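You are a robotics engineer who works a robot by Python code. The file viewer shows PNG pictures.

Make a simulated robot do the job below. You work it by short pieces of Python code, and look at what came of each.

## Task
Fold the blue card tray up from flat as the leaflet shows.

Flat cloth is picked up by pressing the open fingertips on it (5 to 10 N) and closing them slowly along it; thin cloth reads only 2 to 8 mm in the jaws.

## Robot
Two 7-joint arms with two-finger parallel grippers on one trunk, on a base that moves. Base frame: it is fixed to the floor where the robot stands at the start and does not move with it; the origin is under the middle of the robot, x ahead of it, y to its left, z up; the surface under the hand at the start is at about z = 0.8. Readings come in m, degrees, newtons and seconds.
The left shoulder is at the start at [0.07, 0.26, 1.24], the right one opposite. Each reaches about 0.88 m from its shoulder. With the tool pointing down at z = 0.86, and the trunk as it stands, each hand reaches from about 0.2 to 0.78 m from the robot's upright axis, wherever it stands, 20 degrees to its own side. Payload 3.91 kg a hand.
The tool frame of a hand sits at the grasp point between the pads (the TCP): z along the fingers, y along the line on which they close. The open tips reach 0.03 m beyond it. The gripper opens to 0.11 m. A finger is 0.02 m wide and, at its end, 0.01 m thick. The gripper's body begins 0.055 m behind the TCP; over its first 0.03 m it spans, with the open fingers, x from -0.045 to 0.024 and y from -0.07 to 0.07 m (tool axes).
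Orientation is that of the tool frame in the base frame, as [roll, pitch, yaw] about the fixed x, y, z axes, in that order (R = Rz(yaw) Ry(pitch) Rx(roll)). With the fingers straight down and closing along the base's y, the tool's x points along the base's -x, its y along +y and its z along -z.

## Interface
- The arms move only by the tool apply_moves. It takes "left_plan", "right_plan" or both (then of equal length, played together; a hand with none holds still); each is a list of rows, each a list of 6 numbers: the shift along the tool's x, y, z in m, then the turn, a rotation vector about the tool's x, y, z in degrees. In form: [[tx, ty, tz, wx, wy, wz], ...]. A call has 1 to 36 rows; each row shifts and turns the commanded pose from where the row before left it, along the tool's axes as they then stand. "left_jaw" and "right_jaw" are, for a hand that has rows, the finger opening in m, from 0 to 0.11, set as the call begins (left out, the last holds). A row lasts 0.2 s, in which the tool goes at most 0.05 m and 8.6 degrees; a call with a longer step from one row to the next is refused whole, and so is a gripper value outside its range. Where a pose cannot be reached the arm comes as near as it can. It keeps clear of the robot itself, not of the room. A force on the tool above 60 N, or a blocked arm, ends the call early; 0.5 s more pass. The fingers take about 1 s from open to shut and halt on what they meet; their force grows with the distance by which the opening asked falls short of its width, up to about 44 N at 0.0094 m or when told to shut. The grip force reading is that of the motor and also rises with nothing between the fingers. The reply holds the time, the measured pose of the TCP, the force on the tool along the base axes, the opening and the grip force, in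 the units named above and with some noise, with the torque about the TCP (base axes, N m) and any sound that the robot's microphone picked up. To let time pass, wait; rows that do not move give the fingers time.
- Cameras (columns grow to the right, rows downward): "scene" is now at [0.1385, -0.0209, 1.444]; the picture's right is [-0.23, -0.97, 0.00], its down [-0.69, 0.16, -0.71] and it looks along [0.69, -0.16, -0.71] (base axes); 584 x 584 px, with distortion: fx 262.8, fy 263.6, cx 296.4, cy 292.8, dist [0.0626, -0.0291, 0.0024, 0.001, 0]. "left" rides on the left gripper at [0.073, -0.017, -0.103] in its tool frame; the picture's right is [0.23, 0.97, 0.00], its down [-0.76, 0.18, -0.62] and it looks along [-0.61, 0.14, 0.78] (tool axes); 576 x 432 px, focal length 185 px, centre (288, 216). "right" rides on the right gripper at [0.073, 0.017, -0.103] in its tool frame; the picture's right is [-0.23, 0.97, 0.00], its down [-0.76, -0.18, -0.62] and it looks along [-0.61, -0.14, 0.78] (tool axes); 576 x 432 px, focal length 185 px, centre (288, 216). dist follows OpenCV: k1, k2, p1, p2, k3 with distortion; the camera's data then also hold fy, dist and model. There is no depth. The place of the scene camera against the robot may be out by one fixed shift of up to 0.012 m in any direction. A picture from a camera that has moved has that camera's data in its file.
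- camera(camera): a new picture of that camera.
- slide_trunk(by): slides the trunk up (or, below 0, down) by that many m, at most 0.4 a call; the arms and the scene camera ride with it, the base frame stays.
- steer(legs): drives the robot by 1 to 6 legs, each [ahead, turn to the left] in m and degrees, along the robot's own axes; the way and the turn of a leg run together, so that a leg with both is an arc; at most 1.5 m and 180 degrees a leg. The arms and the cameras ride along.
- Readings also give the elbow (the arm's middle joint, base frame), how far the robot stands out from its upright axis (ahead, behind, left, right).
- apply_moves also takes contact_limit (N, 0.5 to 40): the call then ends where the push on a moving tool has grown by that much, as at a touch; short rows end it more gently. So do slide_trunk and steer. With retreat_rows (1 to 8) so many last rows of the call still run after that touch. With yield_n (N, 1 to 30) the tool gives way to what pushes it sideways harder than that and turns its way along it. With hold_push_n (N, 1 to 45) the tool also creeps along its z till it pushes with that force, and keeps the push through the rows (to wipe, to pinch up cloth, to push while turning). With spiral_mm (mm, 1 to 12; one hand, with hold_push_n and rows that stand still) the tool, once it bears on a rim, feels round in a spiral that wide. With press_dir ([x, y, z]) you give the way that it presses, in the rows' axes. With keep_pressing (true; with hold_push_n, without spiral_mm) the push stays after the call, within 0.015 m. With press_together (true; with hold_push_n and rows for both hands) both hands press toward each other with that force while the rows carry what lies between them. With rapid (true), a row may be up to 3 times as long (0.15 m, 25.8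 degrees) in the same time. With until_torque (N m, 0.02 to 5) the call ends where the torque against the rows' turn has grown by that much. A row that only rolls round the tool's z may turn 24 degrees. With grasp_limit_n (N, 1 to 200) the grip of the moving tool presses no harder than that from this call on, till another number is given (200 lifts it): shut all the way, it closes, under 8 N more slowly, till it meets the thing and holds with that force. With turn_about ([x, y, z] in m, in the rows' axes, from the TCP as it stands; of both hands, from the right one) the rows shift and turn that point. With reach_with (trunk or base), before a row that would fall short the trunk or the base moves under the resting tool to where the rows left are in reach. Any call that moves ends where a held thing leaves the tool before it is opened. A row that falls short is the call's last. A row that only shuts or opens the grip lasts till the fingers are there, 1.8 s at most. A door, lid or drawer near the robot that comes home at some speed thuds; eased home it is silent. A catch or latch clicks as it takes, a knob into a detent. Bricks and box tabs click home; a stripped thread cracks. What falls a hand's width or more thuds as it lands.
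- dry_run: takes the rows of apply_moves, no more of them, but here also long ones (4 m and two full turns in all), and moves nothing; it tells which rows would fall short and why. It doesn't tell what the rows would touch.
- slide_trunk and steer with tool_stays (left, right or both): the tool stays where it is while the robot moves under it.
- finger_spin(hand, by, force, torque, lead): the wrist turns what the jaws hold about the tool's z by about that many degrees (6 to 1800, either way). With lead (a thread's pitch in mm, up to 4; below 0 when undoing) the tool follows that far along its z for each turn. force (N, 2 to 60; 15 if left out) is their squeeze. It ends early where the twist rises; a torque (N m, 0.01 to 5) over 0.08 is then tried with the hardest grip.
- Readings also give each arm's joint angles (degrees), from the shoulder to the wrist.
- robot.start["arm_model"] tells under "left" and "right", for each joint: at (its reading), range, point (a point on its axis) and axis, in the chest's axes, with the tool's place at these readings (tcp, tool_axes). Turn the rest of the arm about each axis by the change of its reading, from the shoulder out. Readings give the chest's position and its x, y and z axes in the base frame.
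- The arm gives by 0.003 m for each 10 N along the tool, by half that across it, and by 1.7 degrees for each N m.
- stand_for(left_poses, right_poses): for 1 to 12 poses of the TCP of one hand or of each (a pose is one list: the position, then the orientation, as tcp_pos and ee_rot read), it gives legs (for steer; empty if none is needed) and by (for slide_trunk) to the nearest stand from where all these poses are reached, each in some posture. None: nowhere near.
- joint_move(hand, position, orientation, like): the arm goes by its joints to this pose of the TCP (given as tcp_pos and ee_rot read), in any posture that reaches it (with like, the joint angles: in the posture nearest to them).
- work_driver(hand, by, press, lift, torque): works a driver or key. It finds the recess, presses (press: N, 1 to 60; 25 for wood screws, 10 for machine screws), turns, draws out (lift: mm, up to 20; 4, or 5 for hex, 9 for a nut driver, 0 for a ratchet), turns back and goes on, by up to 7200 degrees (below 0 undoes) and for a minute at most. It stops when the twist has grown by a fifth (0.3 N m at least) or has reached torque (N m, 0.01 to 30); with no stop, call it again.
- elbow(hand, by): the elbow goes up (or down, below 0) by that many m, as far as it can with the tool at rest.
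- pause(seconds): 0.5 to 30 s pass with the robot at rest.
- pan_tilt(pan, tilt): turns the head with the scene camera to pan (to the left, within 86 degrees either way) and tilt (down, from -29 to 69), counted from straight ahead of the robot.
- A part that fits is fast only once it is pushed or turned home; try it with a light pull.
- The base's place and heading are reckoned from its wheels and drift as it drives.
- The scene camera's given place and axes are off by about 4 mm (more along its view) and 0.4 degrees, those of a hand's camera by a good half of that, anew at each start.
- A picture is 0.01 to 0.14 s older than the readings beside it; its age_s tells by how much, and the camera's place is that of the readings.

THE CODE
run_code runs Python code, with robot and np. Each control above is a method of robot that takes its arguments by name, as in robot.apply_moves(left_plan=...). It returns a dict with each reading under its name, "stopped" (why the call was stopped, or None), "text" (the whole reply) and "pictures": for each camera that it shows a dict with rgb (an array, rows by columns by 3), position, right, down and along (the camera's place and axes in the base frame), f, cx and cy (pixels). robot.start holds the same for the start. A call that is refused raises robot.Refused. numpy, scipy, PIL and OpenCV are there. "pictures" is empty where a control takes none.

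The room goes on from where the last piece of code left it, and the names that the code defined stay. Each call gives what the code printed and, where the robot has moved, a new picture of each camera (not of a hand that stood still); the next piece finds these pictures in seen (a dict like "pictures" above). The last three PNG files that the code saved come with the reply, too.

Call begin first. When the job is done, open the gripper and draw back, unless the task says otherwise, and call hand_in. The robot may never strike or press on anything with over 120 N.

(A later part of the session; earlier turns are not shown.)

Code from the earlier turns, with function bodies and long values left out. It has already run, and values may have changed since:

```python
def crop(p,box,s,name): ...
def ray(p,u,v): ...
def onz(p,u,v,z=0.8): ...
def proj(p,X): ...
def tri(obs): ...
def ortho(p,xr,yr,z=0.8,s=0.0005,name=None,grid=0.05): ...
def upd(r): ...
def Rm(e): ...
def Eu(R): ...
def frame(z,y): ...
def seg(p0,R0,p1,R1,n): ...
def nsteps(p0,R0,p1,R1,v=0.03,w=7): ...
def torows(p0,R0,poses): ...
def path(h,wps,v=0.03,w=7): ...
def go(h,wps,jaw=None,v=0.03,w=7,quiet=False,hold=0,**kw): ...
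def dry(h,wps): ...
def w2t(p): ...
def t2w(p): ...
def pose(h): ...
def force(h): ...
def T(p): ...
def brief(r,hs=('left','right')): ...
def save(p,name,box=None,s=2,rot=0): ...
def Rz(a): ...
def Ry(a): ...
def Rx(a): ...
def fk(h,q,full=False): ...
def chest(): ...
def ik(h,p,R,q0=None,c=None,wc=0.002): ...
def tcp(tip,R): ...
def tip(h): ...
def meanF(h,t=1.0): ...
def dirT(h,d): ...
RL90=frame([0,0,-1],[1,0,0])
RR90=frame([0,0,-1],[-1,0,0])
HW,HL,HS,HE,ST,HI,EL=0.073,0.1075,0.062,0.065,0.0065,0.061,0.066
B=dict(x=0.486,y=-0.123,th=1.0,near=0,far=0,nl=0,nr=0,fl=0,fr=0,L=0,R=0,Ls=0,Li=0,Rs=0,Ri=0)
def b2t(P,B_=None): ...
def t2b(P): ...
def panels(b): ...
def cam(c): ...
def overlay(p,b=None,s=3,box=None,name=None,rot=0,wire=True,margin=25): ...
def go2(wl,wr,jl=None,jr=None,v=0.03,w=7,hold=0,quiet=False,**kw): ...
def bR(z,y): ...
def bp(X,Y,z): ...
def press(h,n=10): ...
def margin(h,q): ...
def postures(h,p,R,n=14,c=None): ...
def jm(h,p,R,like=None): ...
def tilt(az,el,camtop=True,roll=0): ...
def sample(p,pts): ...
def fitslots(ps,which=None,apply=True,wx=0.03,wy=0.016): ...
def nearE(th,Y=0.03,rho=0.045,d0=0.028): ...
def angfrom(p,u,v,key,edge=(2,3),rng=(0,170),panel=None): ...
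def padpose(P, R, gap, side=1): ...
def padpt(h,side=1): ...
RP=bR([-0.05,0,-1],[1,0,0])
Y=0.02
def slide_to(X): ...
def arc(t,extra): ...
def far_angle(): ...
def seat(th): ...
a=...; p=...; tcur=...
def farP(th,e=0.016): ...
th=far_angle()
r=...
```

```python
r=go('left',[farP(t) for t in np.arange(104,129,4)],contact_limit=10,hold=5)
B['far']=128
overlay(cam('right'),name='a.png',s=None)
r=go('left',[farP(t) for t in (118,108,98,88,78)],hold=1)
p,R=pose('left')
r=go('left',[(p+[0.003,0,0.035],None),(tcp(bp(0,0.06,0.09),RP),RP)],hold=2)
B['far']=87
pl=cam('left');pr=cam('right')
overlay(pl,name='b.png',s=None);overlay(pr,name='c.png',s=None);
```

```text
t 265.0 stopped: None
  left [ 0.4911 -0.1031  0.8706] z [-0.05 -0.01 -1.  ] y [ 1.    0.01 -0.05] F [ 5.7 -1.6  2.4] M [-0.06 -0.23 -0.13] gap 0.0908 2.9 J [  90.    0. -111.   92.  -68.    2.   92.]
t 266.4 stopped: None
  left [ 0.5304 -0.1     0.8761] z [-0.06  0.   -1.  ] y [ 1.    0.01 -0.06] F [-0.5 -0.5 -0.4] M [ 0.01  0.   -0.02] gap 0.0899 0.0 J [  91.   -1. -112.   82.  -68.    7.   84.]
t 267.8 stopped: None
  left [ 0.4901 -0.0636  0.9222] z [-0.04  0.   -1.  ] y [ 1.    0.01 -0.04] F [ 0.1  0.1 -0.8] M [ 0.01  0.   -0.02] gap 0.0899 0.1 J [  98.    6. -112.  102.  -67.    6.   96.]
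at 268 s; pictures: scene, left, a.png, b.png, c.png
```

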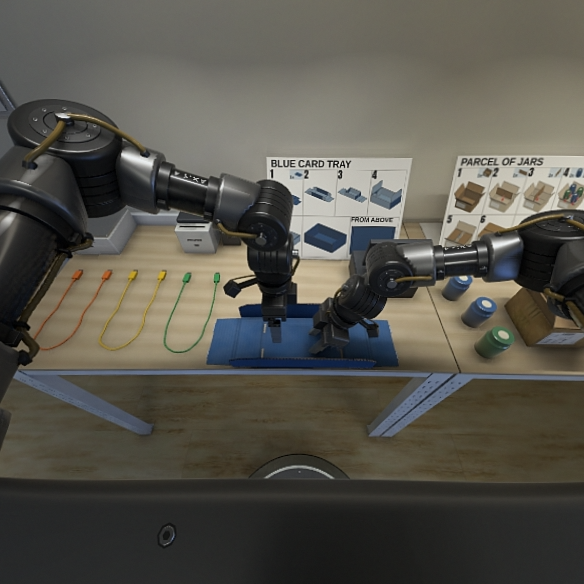

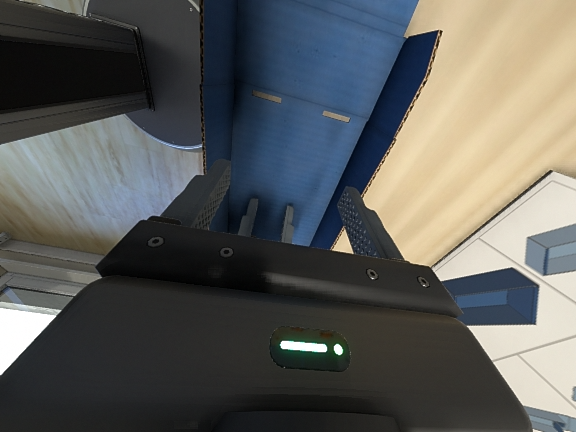

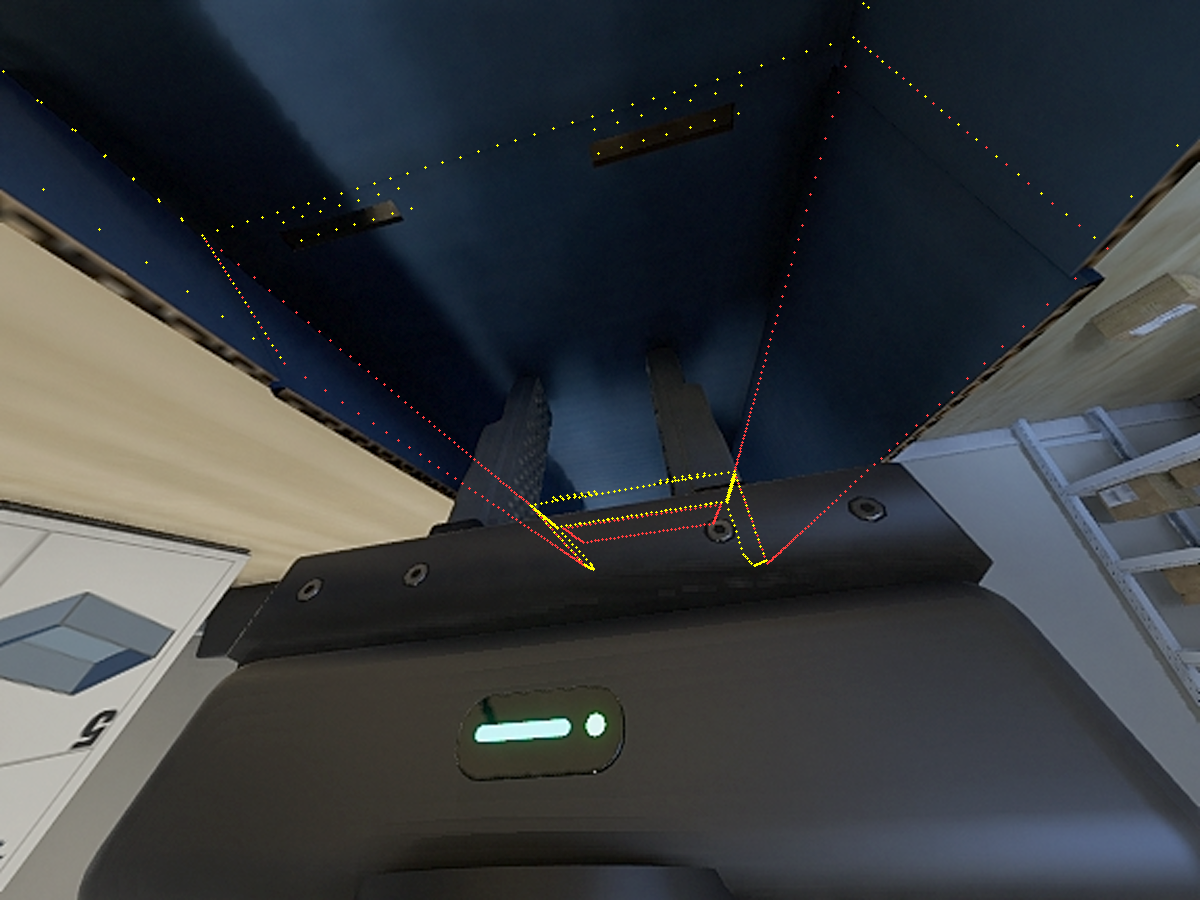

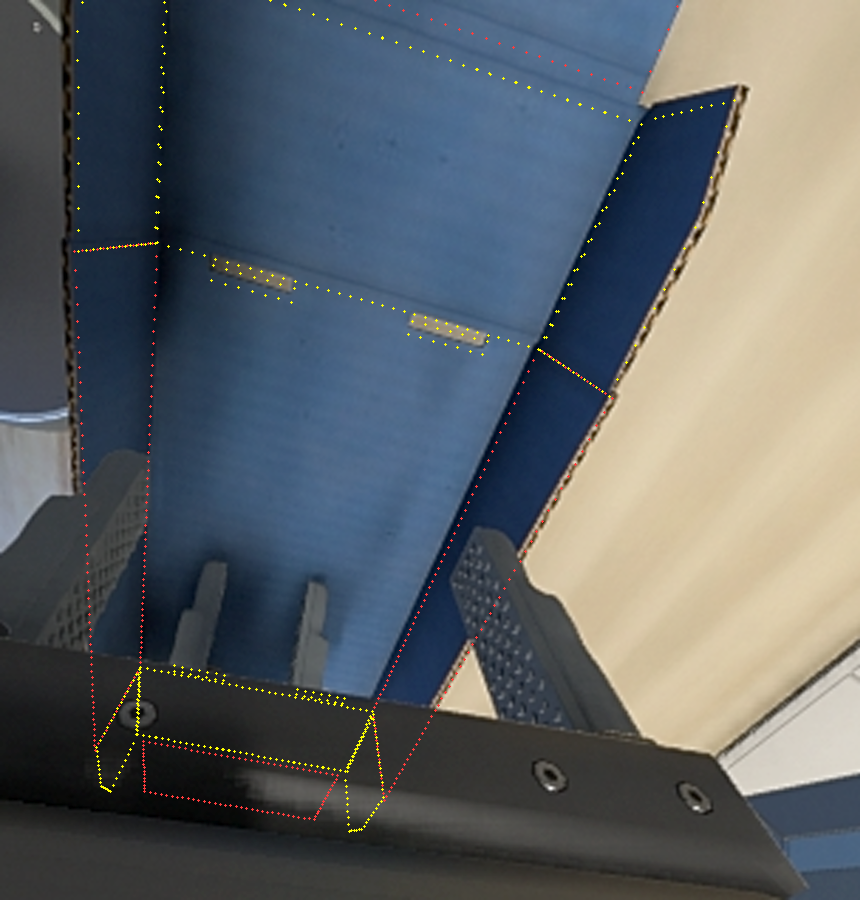

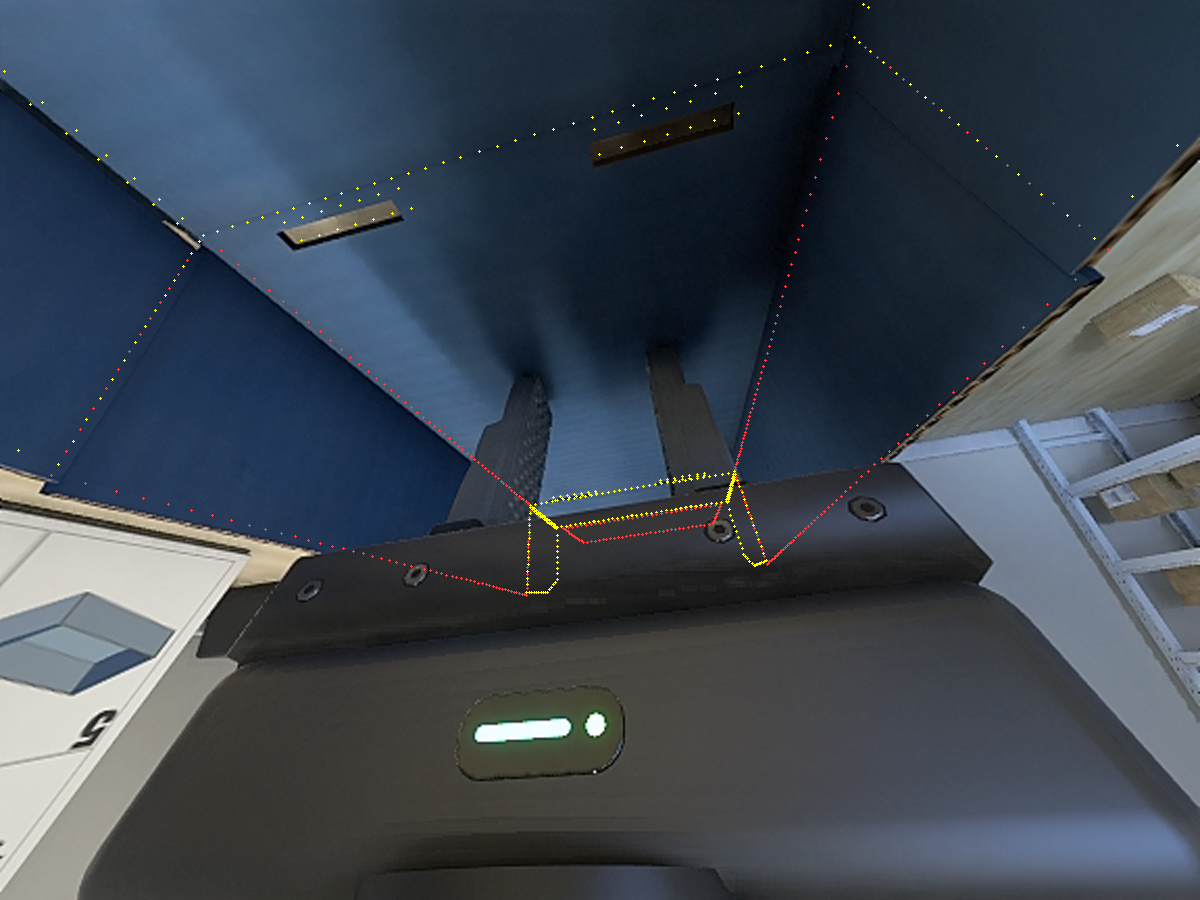

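```python
r=go('left',[(tcp(bp(0,0.11,0.11),RL90),RL90)],jaw=0.11)
p,R=pose('right')
r=go('right',[(p+[0,-0.01,0.05],None),(tcp(bp(0,-0.11,0.11),RR90),RR90)],hold=1)
r=go('right',[(tcp(bp(0,-0.11,0.11),RR90),RR90)],jaw=0.11,hold=3)
pl=cam('left');pr=cam('right')
fitslots([pl,pr])
B['near']=84
def edgefit(p,key,rng,panel=None,edge=(2,3),fr=(0.05,0.95),step=0.5,verbose=True):
    # the cut edge of the board is tan: find the angle at which the model's edge lies on most tan pixels
    im=p['rgb'].astype(np.float32);sc=[];ts=np.arange(*rng,step)
    for t in ts:
        b=dict(B);b[key]=t;P_=panels(b)[panel or key];a,c=P_[edge[0]],P_[edge[1]]
        pts=a+(c-a)*np.linspace(*fr,80)[:,None]
        s=sample(dict(p,rgb=im),pts[None])[0];sc.append(np.mean(s[:,0]-s[:,2]))
    return ts,np.array(sc)
overlay(pl,name='a.png',s=4,box=(130,0,460,230));overlay(pr,name='b.png',s=4,box=(120,0,450,230));
```

```text
t 268.9 stopped: None
  left [ 0.4877 -0.0142  0.9393] z [-0.01  0.   -1.  ] y [ 1.    0.   -0.01] F [-0.1 -0.6  0.1] M [-0.02 -0.02  0.02] gap 0.1099 0.0 J [ 101.   14. -112.  110.  -68.    4.   95.]
t 270.6 stopped: None
  right [ 0.4899 -0.2309  0.93  ] z [ 0.   -0.01 -1.  ] y [-1.    0.01 -0.  ] F [ 0.1 -0.9  1. ] M [-0.02 -0.01 -0.02] gap 0.0398 0.0 J [  99.   15. -111.  112.  -70.    1.   96.]
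t 271.4 stopped: None
  right [ 0.4915 -0.2342  0.9397] z [-0.01  0.   -1.  ] y [-1.   -0.    0.01] F [ 0.3 -0.2 -0.2] M [ 0.02 -0.02  0.03] gap 0.1095 0.1 J [ 100.   16. -110.  112.  -70.    2.   95.]
  slot -1 1 [ 0.4488 -0.0187] 0.03 0.005
  slot 1 1 [ 0.5251 -0.0184] 0.03 0.0055
  slot -1 -1 [ 0.4521 -0.2254] 0.03 0.005
  slot 1 -1 [ 0.5282 -0.2252] 0.03 0.005
fit [ 0.4886 -0.1219  0.807 ] res 0.0008
at 271 s; pictures: scene, right, left, a.png, b.png
```

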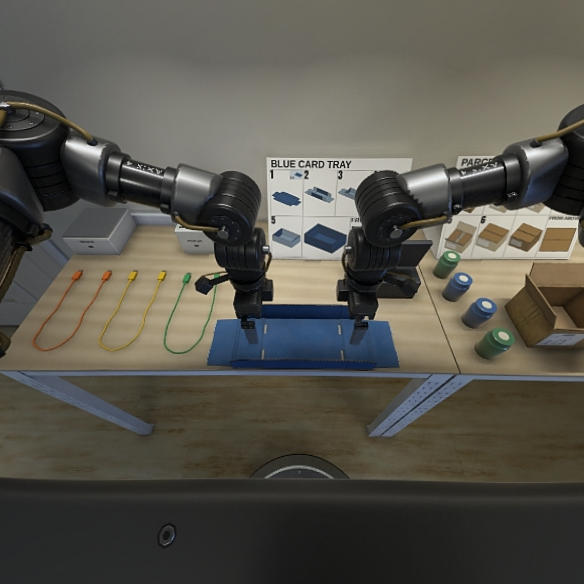

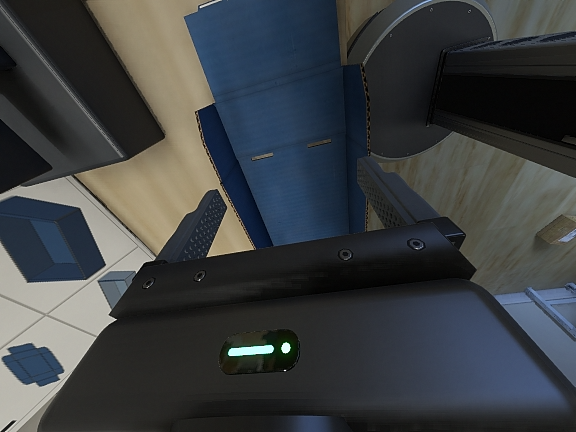

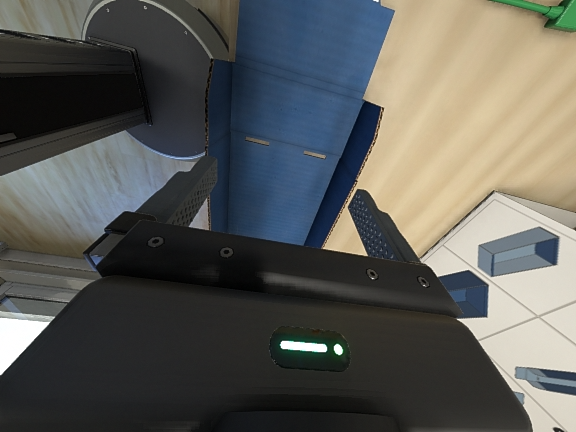

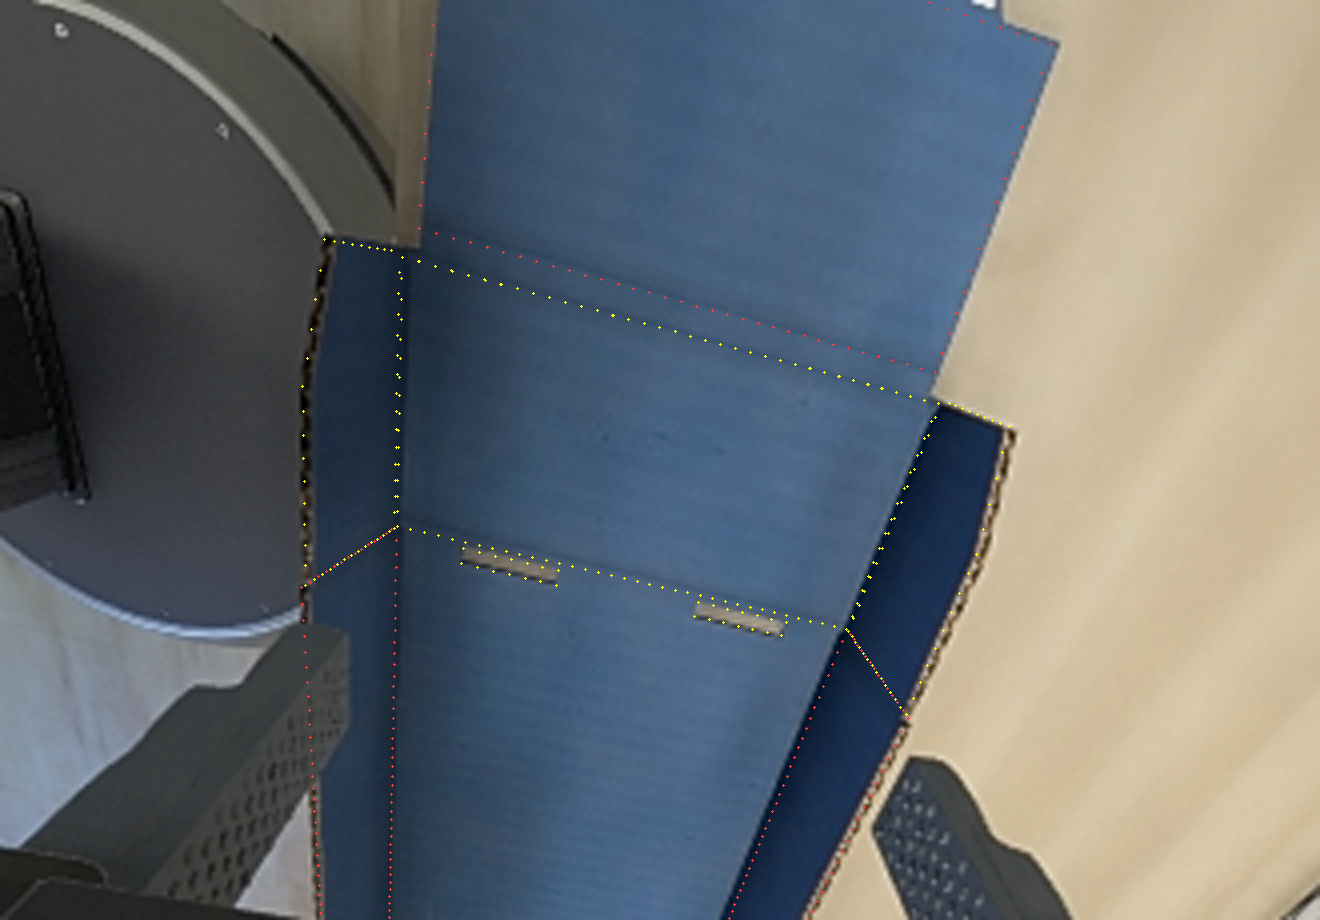

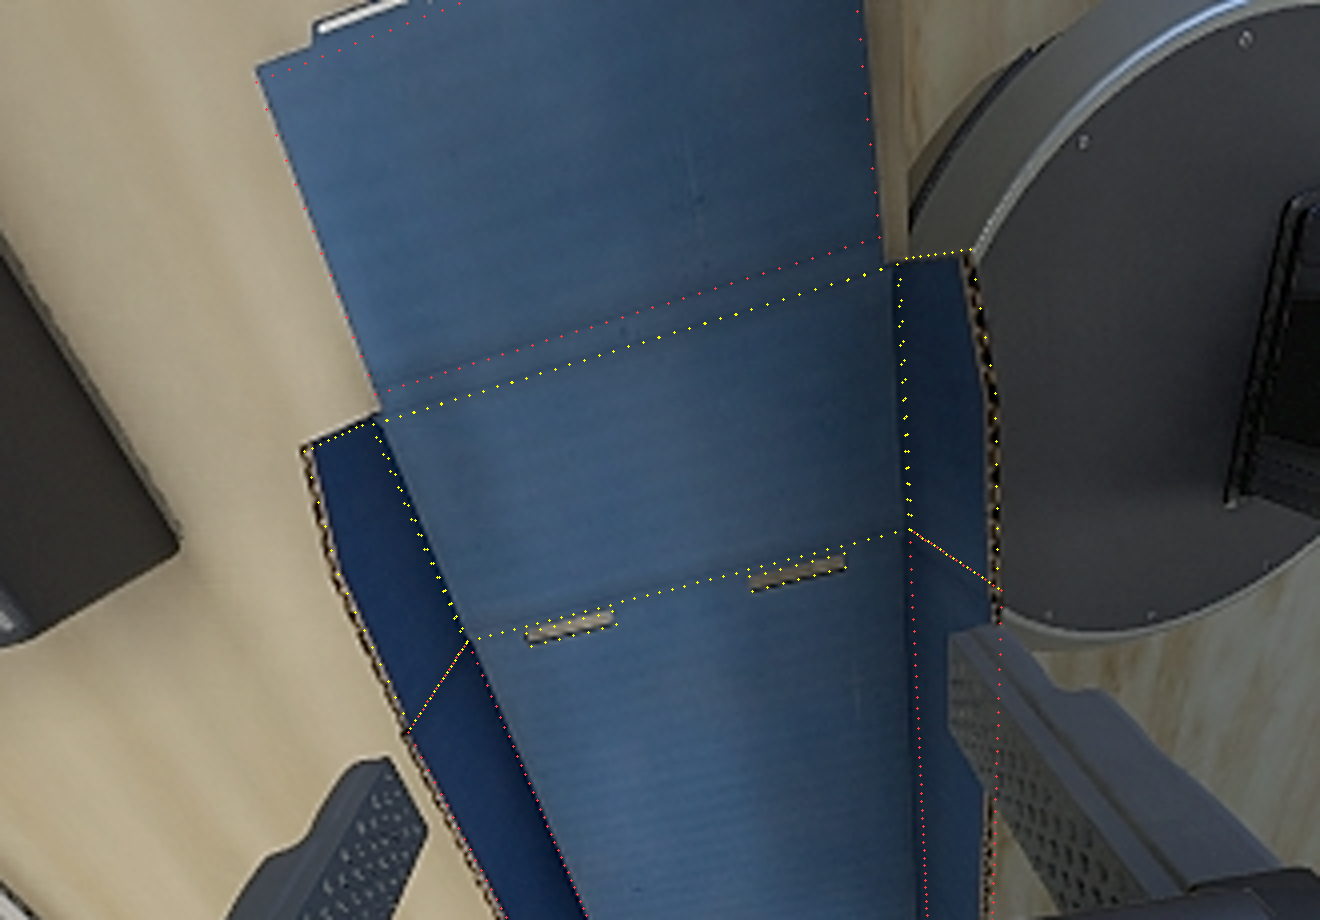

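```python
RHo=bR([0,0.42,-0.91],[-1,0,0]);RP=bR([-0.05,0,-1],[1,0,0]);RPn=bR([0.05,0,-1],[1,0,0]);Y=0.025
r=go('right',[(tcp(bp(0,-0.04,0.10),RHo),RHo)],jaw=0.02,hold=2)
r=go('right',[(tcp(bp(0,-0.025,0.02),RHo),RHo)],hold=1)
r=go('right',[(tcp(bp(0,-0.025,-0.003),RHo),RHo)],v=0.002,contact_limit=3)
r=press('right',25)
def wallP(th,sx,e=0.016):
    a=np.radians(th);rho=0.062-e;R=RP if sx>0 else RPn
    return padpose(bp(sx*(HW+rho*np.cos(a)+0.001*np.sin(a)),Y,rho*np.sin(a)+0.001-0.001*np.cos(a)),R,0.07,sx)
for sx,tm in((-1,131.5),(1,130.5)):
    p0,R0=wallP(72,sx)
    r=go('left',[(p0+[0,0,0.04],R0)],jaw=0.07,hold=2)
    r=go('left',[(p0,R0)],v=0.005,contact_limit=4)
    if r['stopped']:break
    r=go('left',[wallP(t,sx) for t in np.linspace(76,tm,15)],contact_limit=12,hold=5)
    r=go('left',[wallP(t,sx) for t in (120,110,100,90,80,74)],hold=1)
    r=go('left',[(pose('left')[0]+[0,0,0.04],None)])
r=go('left',[(tcp(bp(0,0.11,0.11),RL90),RL90)],jaw=0.11,hold=2)
B['near']=89;B['far']=89
pl=cam('left');overlay(pl,name='a.png',s=4,box=(130,0,460,230));
```

```text
t 272.9 stopped: None
  right [ 0.4906 -0.174   0.9283] z [-0.01  0.42 -0.91] y [-1.   -0.02 -0.  ] F [-0.1 -0.1  0.3] M [ 0.01  0.   -0.02] gap 0.0197 0.1 J [  91.   26. -105.  113.  -51.   -4.   85.]
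t 274.5 stopped: None
  right [ 0.4905 -0.1582  0.8464] z [-0.    0.41 -0.91] y [-1.   -0.01 -0.  ] F [ 0.2  0.3 -0.5] M [-0.02  0.02 -0.01] gap 0.0197 0.1 J [  81.   21. -108.  104.  -46.   -9.   77.]
t 277.0 stopped: stopped in row 10 (right hand): the force on the tool changed by as much as was asked; the commanded pose now lies on the row's line, as far along as the tool got
  right [ 0.488  -0.1615  0.8336] z [-0.01  0.42 -0.91] y [-1.   -0.01 -0.  ] F [0.1 0.3 0.2] M [0.03 0.02 0.  ] gap 0.0196 0.0 J [  79.   22. -109.  104.  -45.  -10.   75.]
t 278.3 stopped: None
  right [ 0.4878 -0.1618  0.8331] z [-0.    0.43 -0.9 ] y [-1.   -0.01 -0.  ] F [ 0.  -2.8 25.5] M [0.06 0.03 0.01] gap 0.0196 0.0 J [  78.   22. -109.  104.  -44.  -10.   74.]
t 279.7 stopped: None
  left [ 0.4326 -0.0978  0.9174] z [ 0.05  0.   -1.  ] y [1.   0.01 0.05] F [-0.1 -0.1  0.4] M [-0.    0.01  0.02] gap 0.0703 0.1 J [  96.   -0. -110.  113.  -70.   -5.  112.]
t 281.9 stopped: None
  left [ 0.4335 -0.0985  0.8774] z [ 0.05 -0.   -1.  ] y [1.   0.01 0.05] F [-0.4 -0.3 -0.3] M [-0.01 -0.01  0.01] gap 0.0703 0.1 J [  92.   -1. -113.  110.  -68.   -8.  109.]
t 286.1 stopped: None
  left [ 0.4792 -0.0973  0.8693] z [ 0.04 -0.01 -1.  ] y [1.   0.02 0.04] F [-3.3 -1.2  5. ] M [-0.05  0.21  0.05] gap 0.0705 1.3 J [  92.    0. -114.  100.  -66.   -4.   99.]
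t 287.8 stopped: None
  left [ 0.4351 -0.0957  0.8753] z [ 0.06  0.   -1.  ] y [1.   0.01 0.06] F [-0.   0.4 -0.2] M [0.01 0.03 0.  ] gap 0.07 0.0 J [  92.   -1. -113.  110.  -69.   -9.  109.]
t 289.4 stopped: None
  left [ 0.4342 -0.0967  0.9173] z [ 0.06  0.   -1.  ] y [1.   0.02 0.06] F [ 0.5  0.3 -0.6] M [-0.03  0.02  0.  ] gap 0.07 0.0 J [  96.   -0. -110.  112.  -70.   -5.  111.]
t 291.5 stopped: None
  left [ 0.5441 -0.095   0.9149] z [-0.05  0.01 -1.  ] y [ 1.    0.02 -0.05] F [-0.2 -0.5  0.7] M [0. 0. 0.] gap 0.07 0.0 J [  95.   -1. -113.   83.  -68.   10.   84.]
t 293.5 stopped: None
  left [ 0.5422 -0.0985  0.876 ] z [-0.05  0.   -1.  ] y [ 1.    0.01 -0.05] F [-0.3  0.3  0.9] M [ 0.04 -0.01  0.01] gap 0.07 0.0 J [  91.   -2. -116.   80.  -65.    9.   83.]
t 297.6 stopped: None
  left [ 0.4998 -0.0957  0.8686] z [-0.04 -0.   -1.  ] y [ 1.    0.01 -0.04] F [3.4 0.6 3.3] M [ 0.07 -0.16 -0.01] gap 0.0701 2.0 J [  90.    0. -114.   91.  -66.    2.   91.]
t 299.2 stopped: None
  left [ 0.5405 -0.0966  0.8764] z [-0.06 -0.   -1.  ] y [ 1.    0.02 -0.06] F [-0.4 -0.4  0.9] M [ 0.01 -0.04 -0.03] gap 0.07 0.1 J [  91.   -1. -115.   80.  -66.    8.   83.]
t 300.1 stopped: None
  left [ 0.5389 -0.0964  0.9182] z [-0.06 -0.   -1.  ] y [ 1.    0.02 -0.06] F [0.3 0.4 0.7] M [ 0.02  0.01 -0.01] gap 0.07 0.2 J [  96.   -0. -113.   84.  -68.   11.   85.]
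t 301.3 stopped: None
  left [ 0.4899 -0.0106  0.9373] z [-0. -0. -1.] y [ 1. -0.  0.] F [-0.5  0.2  0.5] M [-0.03  0.02 -0.02] gap 0.11 0.1 J [  99.   14. -112.  110.  -68.    2.   94.]
at 301 s; pictures: scene, right, a.png
```

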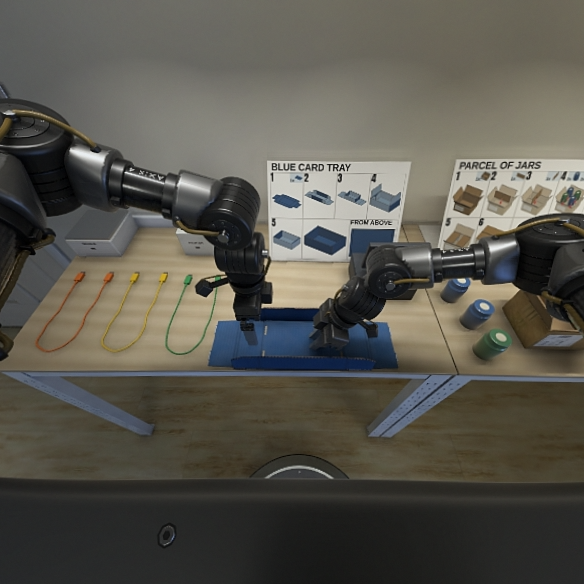

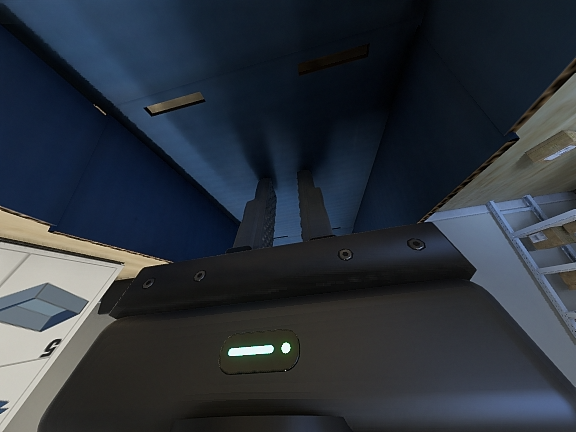

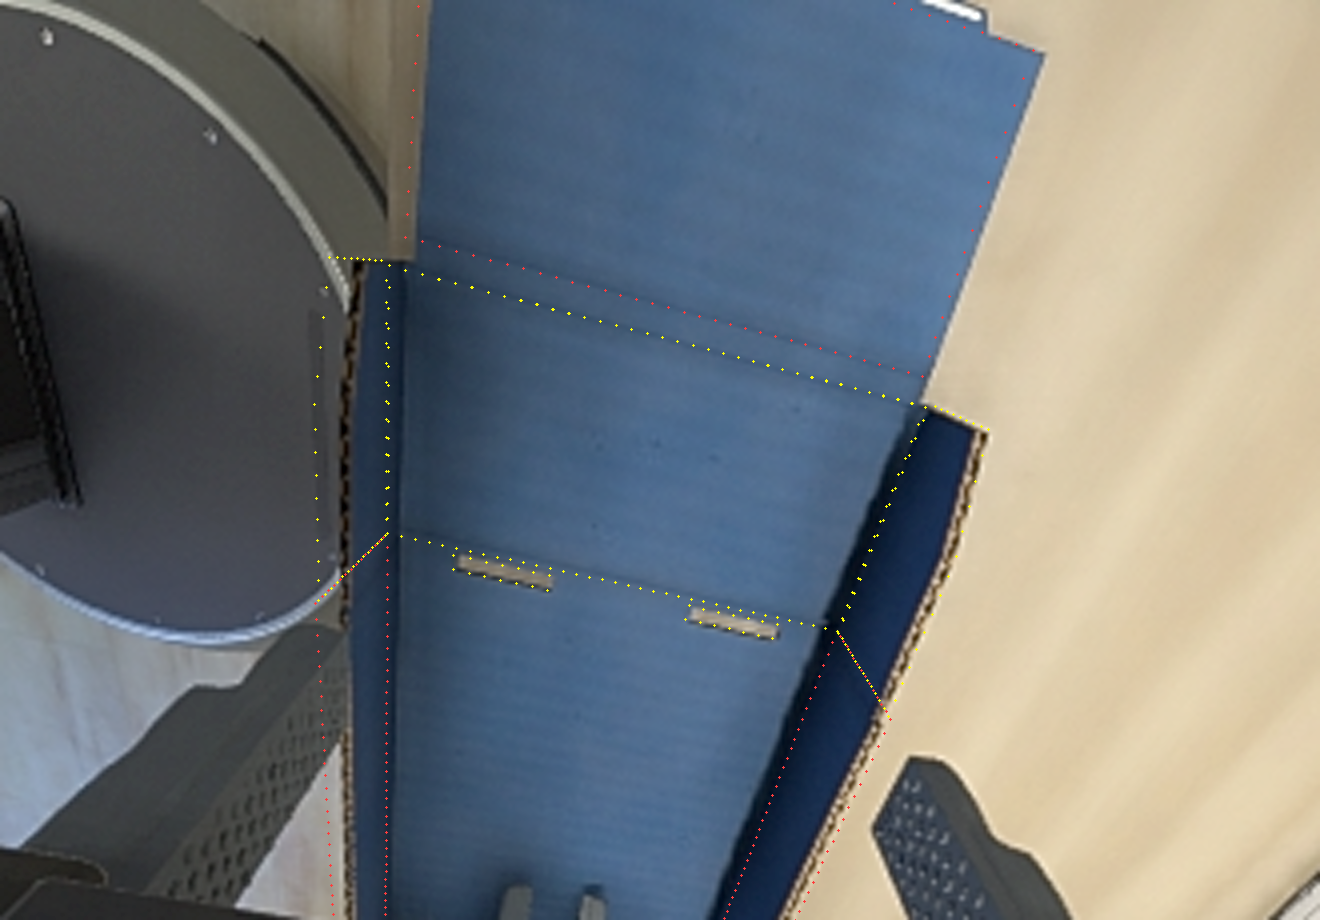

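```python
def wallang(p,key,fr=(0.72,0.98),rng=(70,110)):
    ts,sc=edgefit(p,key,rng,edge=(3,2),fr=fr,step=0.25)
    lo=np.median(sc[-20:]) if False else sc.min()
    for i in range(len(ts)-1,0,-1):
        if sc[i]>-12: return ts[i]-0.9
def lookL():
    r=go('left',[(tcp(bp(0,0.09,0.11),RL90),RL90)],jaw=0.11,hold=2,quiet=True)
    p=cam('left');fitslots([p],which=[(-1,1),(1,1)],apply=False)
    a,b=wallang(p,'near',(0.85,1.0)),wallang(p,'far',(0.85,1.0));print('near',a,'far',b);return p
pl=lookL()
def wallOut(th,sx,rho=0.048):
    # outer face of the closed fingers' tip pushes the wall's inside
    R=bR([sx*0.15,0,-1],[1,0,0]);a=np.radians(th)
    P_=bp(sx*(HW+rho*np.cos(a)-0.001*np.sin(a)),0.06,rho*np.sin(a)+0.001)
    return (P_-sx*0.01*R[:,1]-0.03*R[:,2],R)
def easeout(sx,tm):
    p0,R0=wallOut(108,sx)
    r=go('left',[(p0+[0,0,0.04],R0)],jaw=0.0,hold=4,quiet=True)
    r=go('left',[(p0,R0)],v=0.006,contact_limit=4,quiet=True)
    r=go('left',[wallOut(t,sx) for t in np.linspace(104,tm,10)],contact_limit=10,hold=3)
    r=go('left',[wallOut(t,sx) for t in (85,95,105)],hold=1,quiet=True)
    r=go('left',[(pose('left')[0]+[0,0,0.04],None)],quiet=True)
easeout(-1,76)
pl=lookL();overlay(pl,name='a.png',s=4,box=(130,0,460,230));
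```

```text
slot -1 1 [ 0.4494 -0.0193] 0.03 0.0055
  slot 1 1 [ 0.5259 -0.0191] 0.03 0.0055
fit [ 0.4878 -0.1222  0.0906] res 0.0004
near 94.35 far 93.6
t 308.4 stopped: None
  left [ 0.4204 -0.0628  0.8778] z [-0.15  0.   -0.99] y [ 0.99  0.02 -0.15] F [ 1.1  0.1 -0.7] M [ 0.04 -0.04 -0.01] gap 0.0001 34.1 J [  88.    6. -112.  108.  -67.    0.  101.]
  slot -1 1 [ 0.4488 -0.0191] 0.03 0.0055
  slot 1 1 [ 0.5251 -0.0188] 0.03 0.0055
fit [ 0.4874 -0.1219  0.2335] res 0.0003
near 83.35 far 94.1
at 311 s; pictures: scene, left, a.png
```

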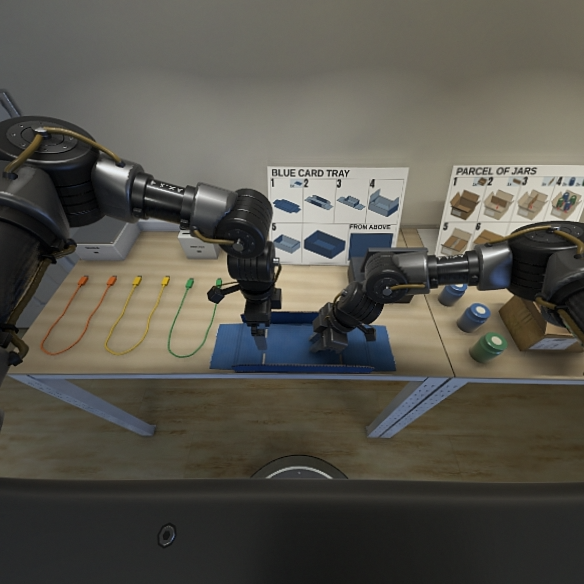

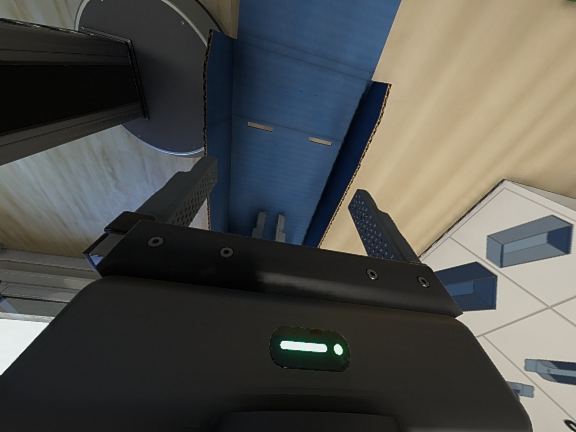

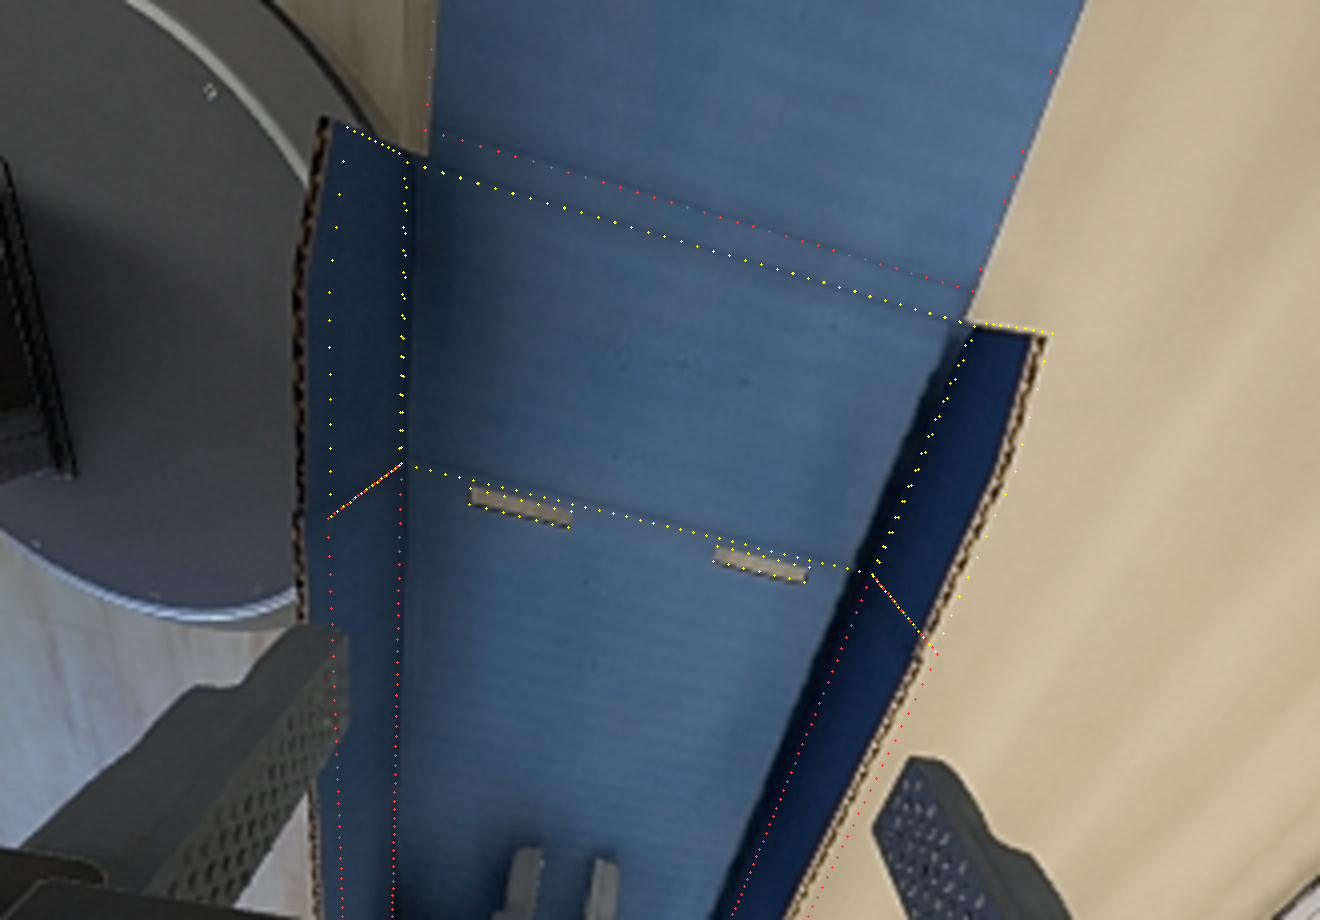

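```python
easeout(1,86)
def earP(h,e,sx,sy,s=0.042,z=0.02):
    R=bR([0,0,-1],[1 if h=='left' else -1,0,0]);a=np.radians(e)
    w=np.array([-sx*np.sin(a),sy*np.cos(a)]);n=np.array([-sx*np.cos(a),-sy*np.sin(a)])
    c=np.array([sx*HW,sy*HL])+s*w-n*(0.015*abs(n[0])+0.01*abs(n[1])+0.001)
    return (tcp(bp(c[0],c[1],z),R),R)
def ear(h,sx,sy,em,e0=-12,back=70):
    p0,R0=earP(h,e0,sx,sy)
    r=go(h,[(p0+[0,0,0.065],R0)],jaw=0.0,hold=3,quiet=True)
    r=go(h,[(p0,R0)],v=0.008,contact_limit=3,quiet=True)
    if r['stopped']:brief(r);return
    r=go(h,[earP(h,e,sx,sy) for e in np.linspace(e0,em,int((em-e0)/6))],contact_limit=8,hold=4)
    pm=cam(h)
    r=go(h,[earP(h,e,sx,sy) for e in np.linspace(em,back,6)],hold=1,quiet=True)
    r=go(h,[(pose(h)[0]+[0,0,0.065],None)],quiet=True)
    return pm
pm=ear('left',-1,1,122,back=62)
B['nl']=122;B['near']=89;B['far']=89
overlay(pm,name='a.png',s=None)
pl=lookL();B['nl']=88;overlay(pl,name='b.png',s=4,box=(130,0,460,230));
```

```text
t 317.6 stopped: None
  left [ 0.5505 -0.0615  0.8767] z [ 0.15  0.   -0.99] y [0.99 0.01 0.15] F [-0.4  0.1 -0.4] M [0.05 0.04 0.01] gap 0.0001 33.3 J [  89.    4. -116.   90.  -63.  -10.   86.]
t 327.2 stopped: stopped in row 11 (left hand): the force on the tool changed by as much as was asked; the commanded pose now lies on the row's line, as far along as the tool got
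  left [0.4234 0.0315 0.85  ] z [-0.01  0.   -1.  ] y [ 1.    0.01 -0.01] F [-2.4  1.2  0.5] M [ 0.04 -0.01  0.01] gap 0.0001 33.3 J [  85.   19. -117.  116.  -66.  -17.   95.]
too few
near 108.85 far None
at 332 s; pictures: scene, right, left, a.png, b.png
```

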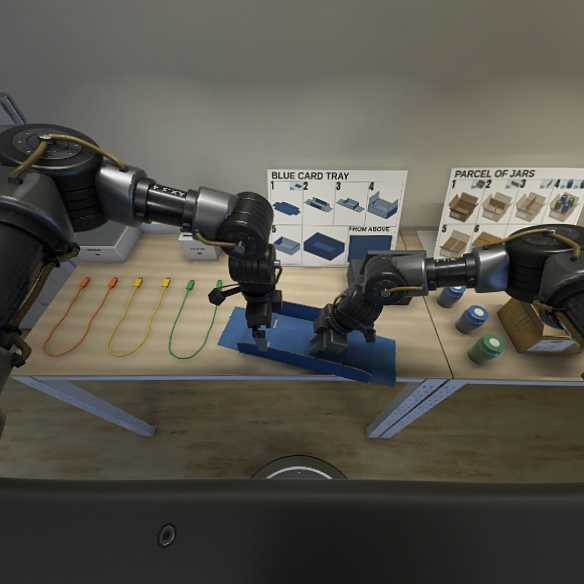

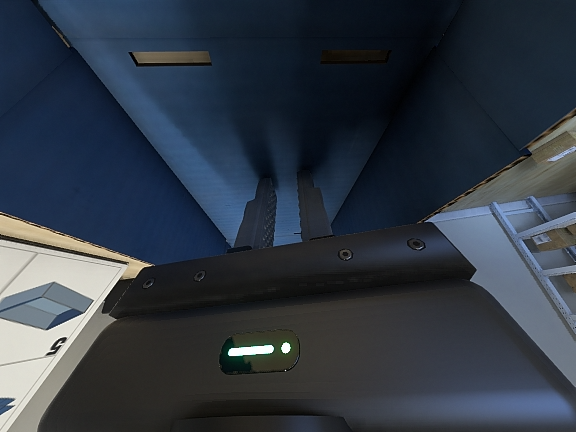

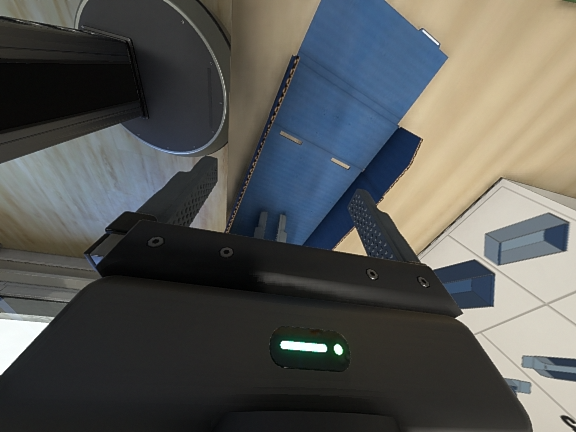

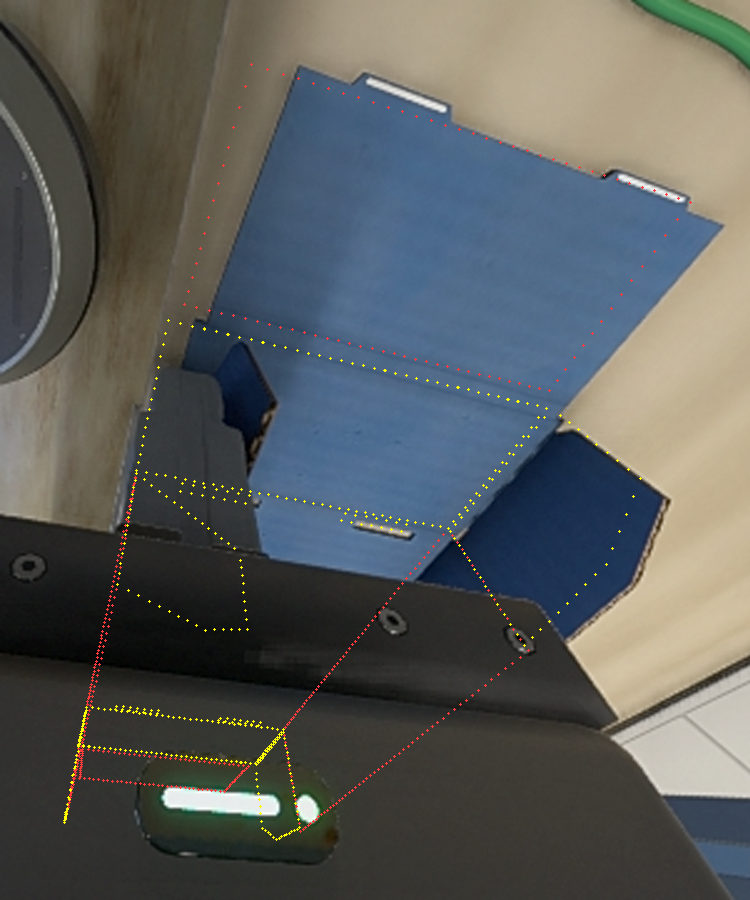

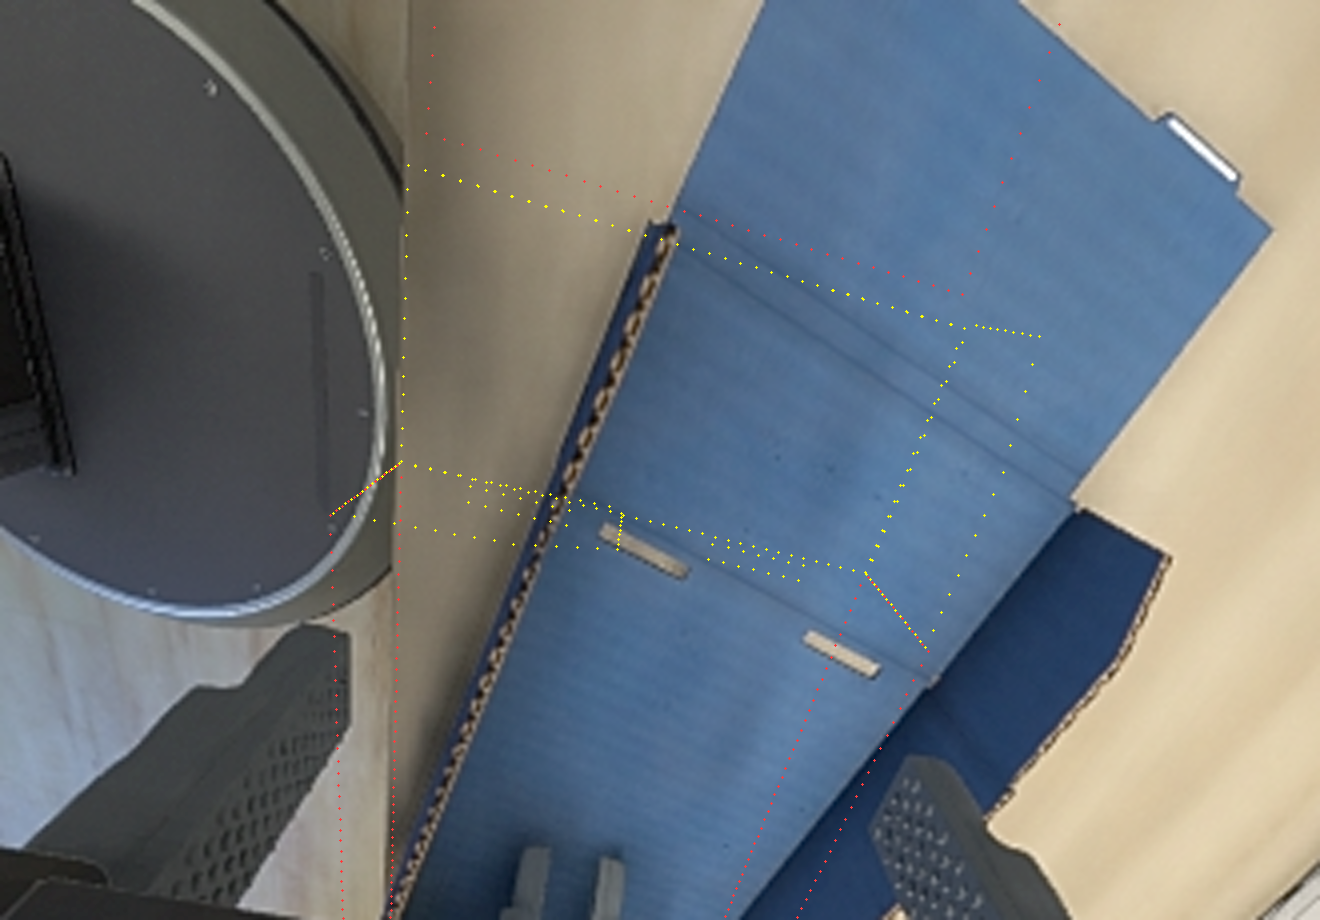

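```python
print(force('right'))
p,R=pose('right')
r=go('right',[(p+[0,-0.01,0.05],None),([0.47,-0.225,0.95],RR90)],hold=1)
r=go('right',[([0.47,-0.225,0.95],RR90)],jaw=0.11,hold=3)
B['nl']=0
pl=cam('left');pr=cam('right')
a=t2b(onz(pl,291,138,0.8015));b=t2b(onz(pl,340.5,163.5,0.8015));print(a,b)
A=onz(pl,291,138,0.8015);Bq=onz(pl,340.5,163.5,0.8015);th=np.degrees(np.arctan2(*(Bq-A)[[1,0]]))
c=(A+Bq)/2-Rz(th)@[0,0.103,0];B.update(x=c[0],y=c[1],th=th);print(B)
fitslots([pl,pr])
overlay(pl,name='a.png',s=None);overlay(pr,name='b.png',s=None);overlay(cam('scene'),name='c.png',s=None,margin=45);
```

```text
[ 4.9919 -6.7328 24.9   ]
t 334.5 stopped: None
  right [ 0.4671 -0.2232  0.9384] z [-0.01 -0.   -1.  ] y [-1.   -0.01  0.01] F [-0.7  0.1 -0.2] M [0.03 0.03 0.01] gap 0.0197 0.0 J [  96.   14. -111.  114.  -70.   -2.   99.]
t 335.6 stopped: None
  right [ 0.4707 -0.2253  0.9491] z [-0. -0. -1.] y [-1.  0. -0.] F [-0.2  0.3  0. ] M [-0.01 -0.01 -0.01] gap 0.1098 0.1 J [  97.   15. -110.  115.  -70.   -1.  100.]
[0.0038 0.0975 0.    ] [0.078  0.0794 0.    ]
{'x': np.float64(0.5052789735747117), 'y': np.float64(-0.1333114398427259), 'th': np.float64(-12.874589975131626), 'near': 89, 'far': 89, 'nl': 0, 'nr': 0, 'fl': 0, 'fr': 0, 'L': 0, 'R': 0, 'Ls': 0, 'Li': 0, 'Rs': 0, 'Ri': 0}
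  slot -1 1 [ 0.4884 -0.0254] 0.03 0.0055
  slot 1 1 [ 0.563  -0.0427] 0.03 0.006
  slot -1 -1 [ 0.4443 -0.2302] 0.03 0.005
  slot 1 -1 [ 0.5176 -0.2471] 0.03 0.005
  slot 1 1 [ 0.5633 -0.0516] 0.026 0.002
fit [  0.5034  -0.1378 -12.8469] res 0.0058
at 336 s; pictures: scene, right, a.png, b.png, c.png
```

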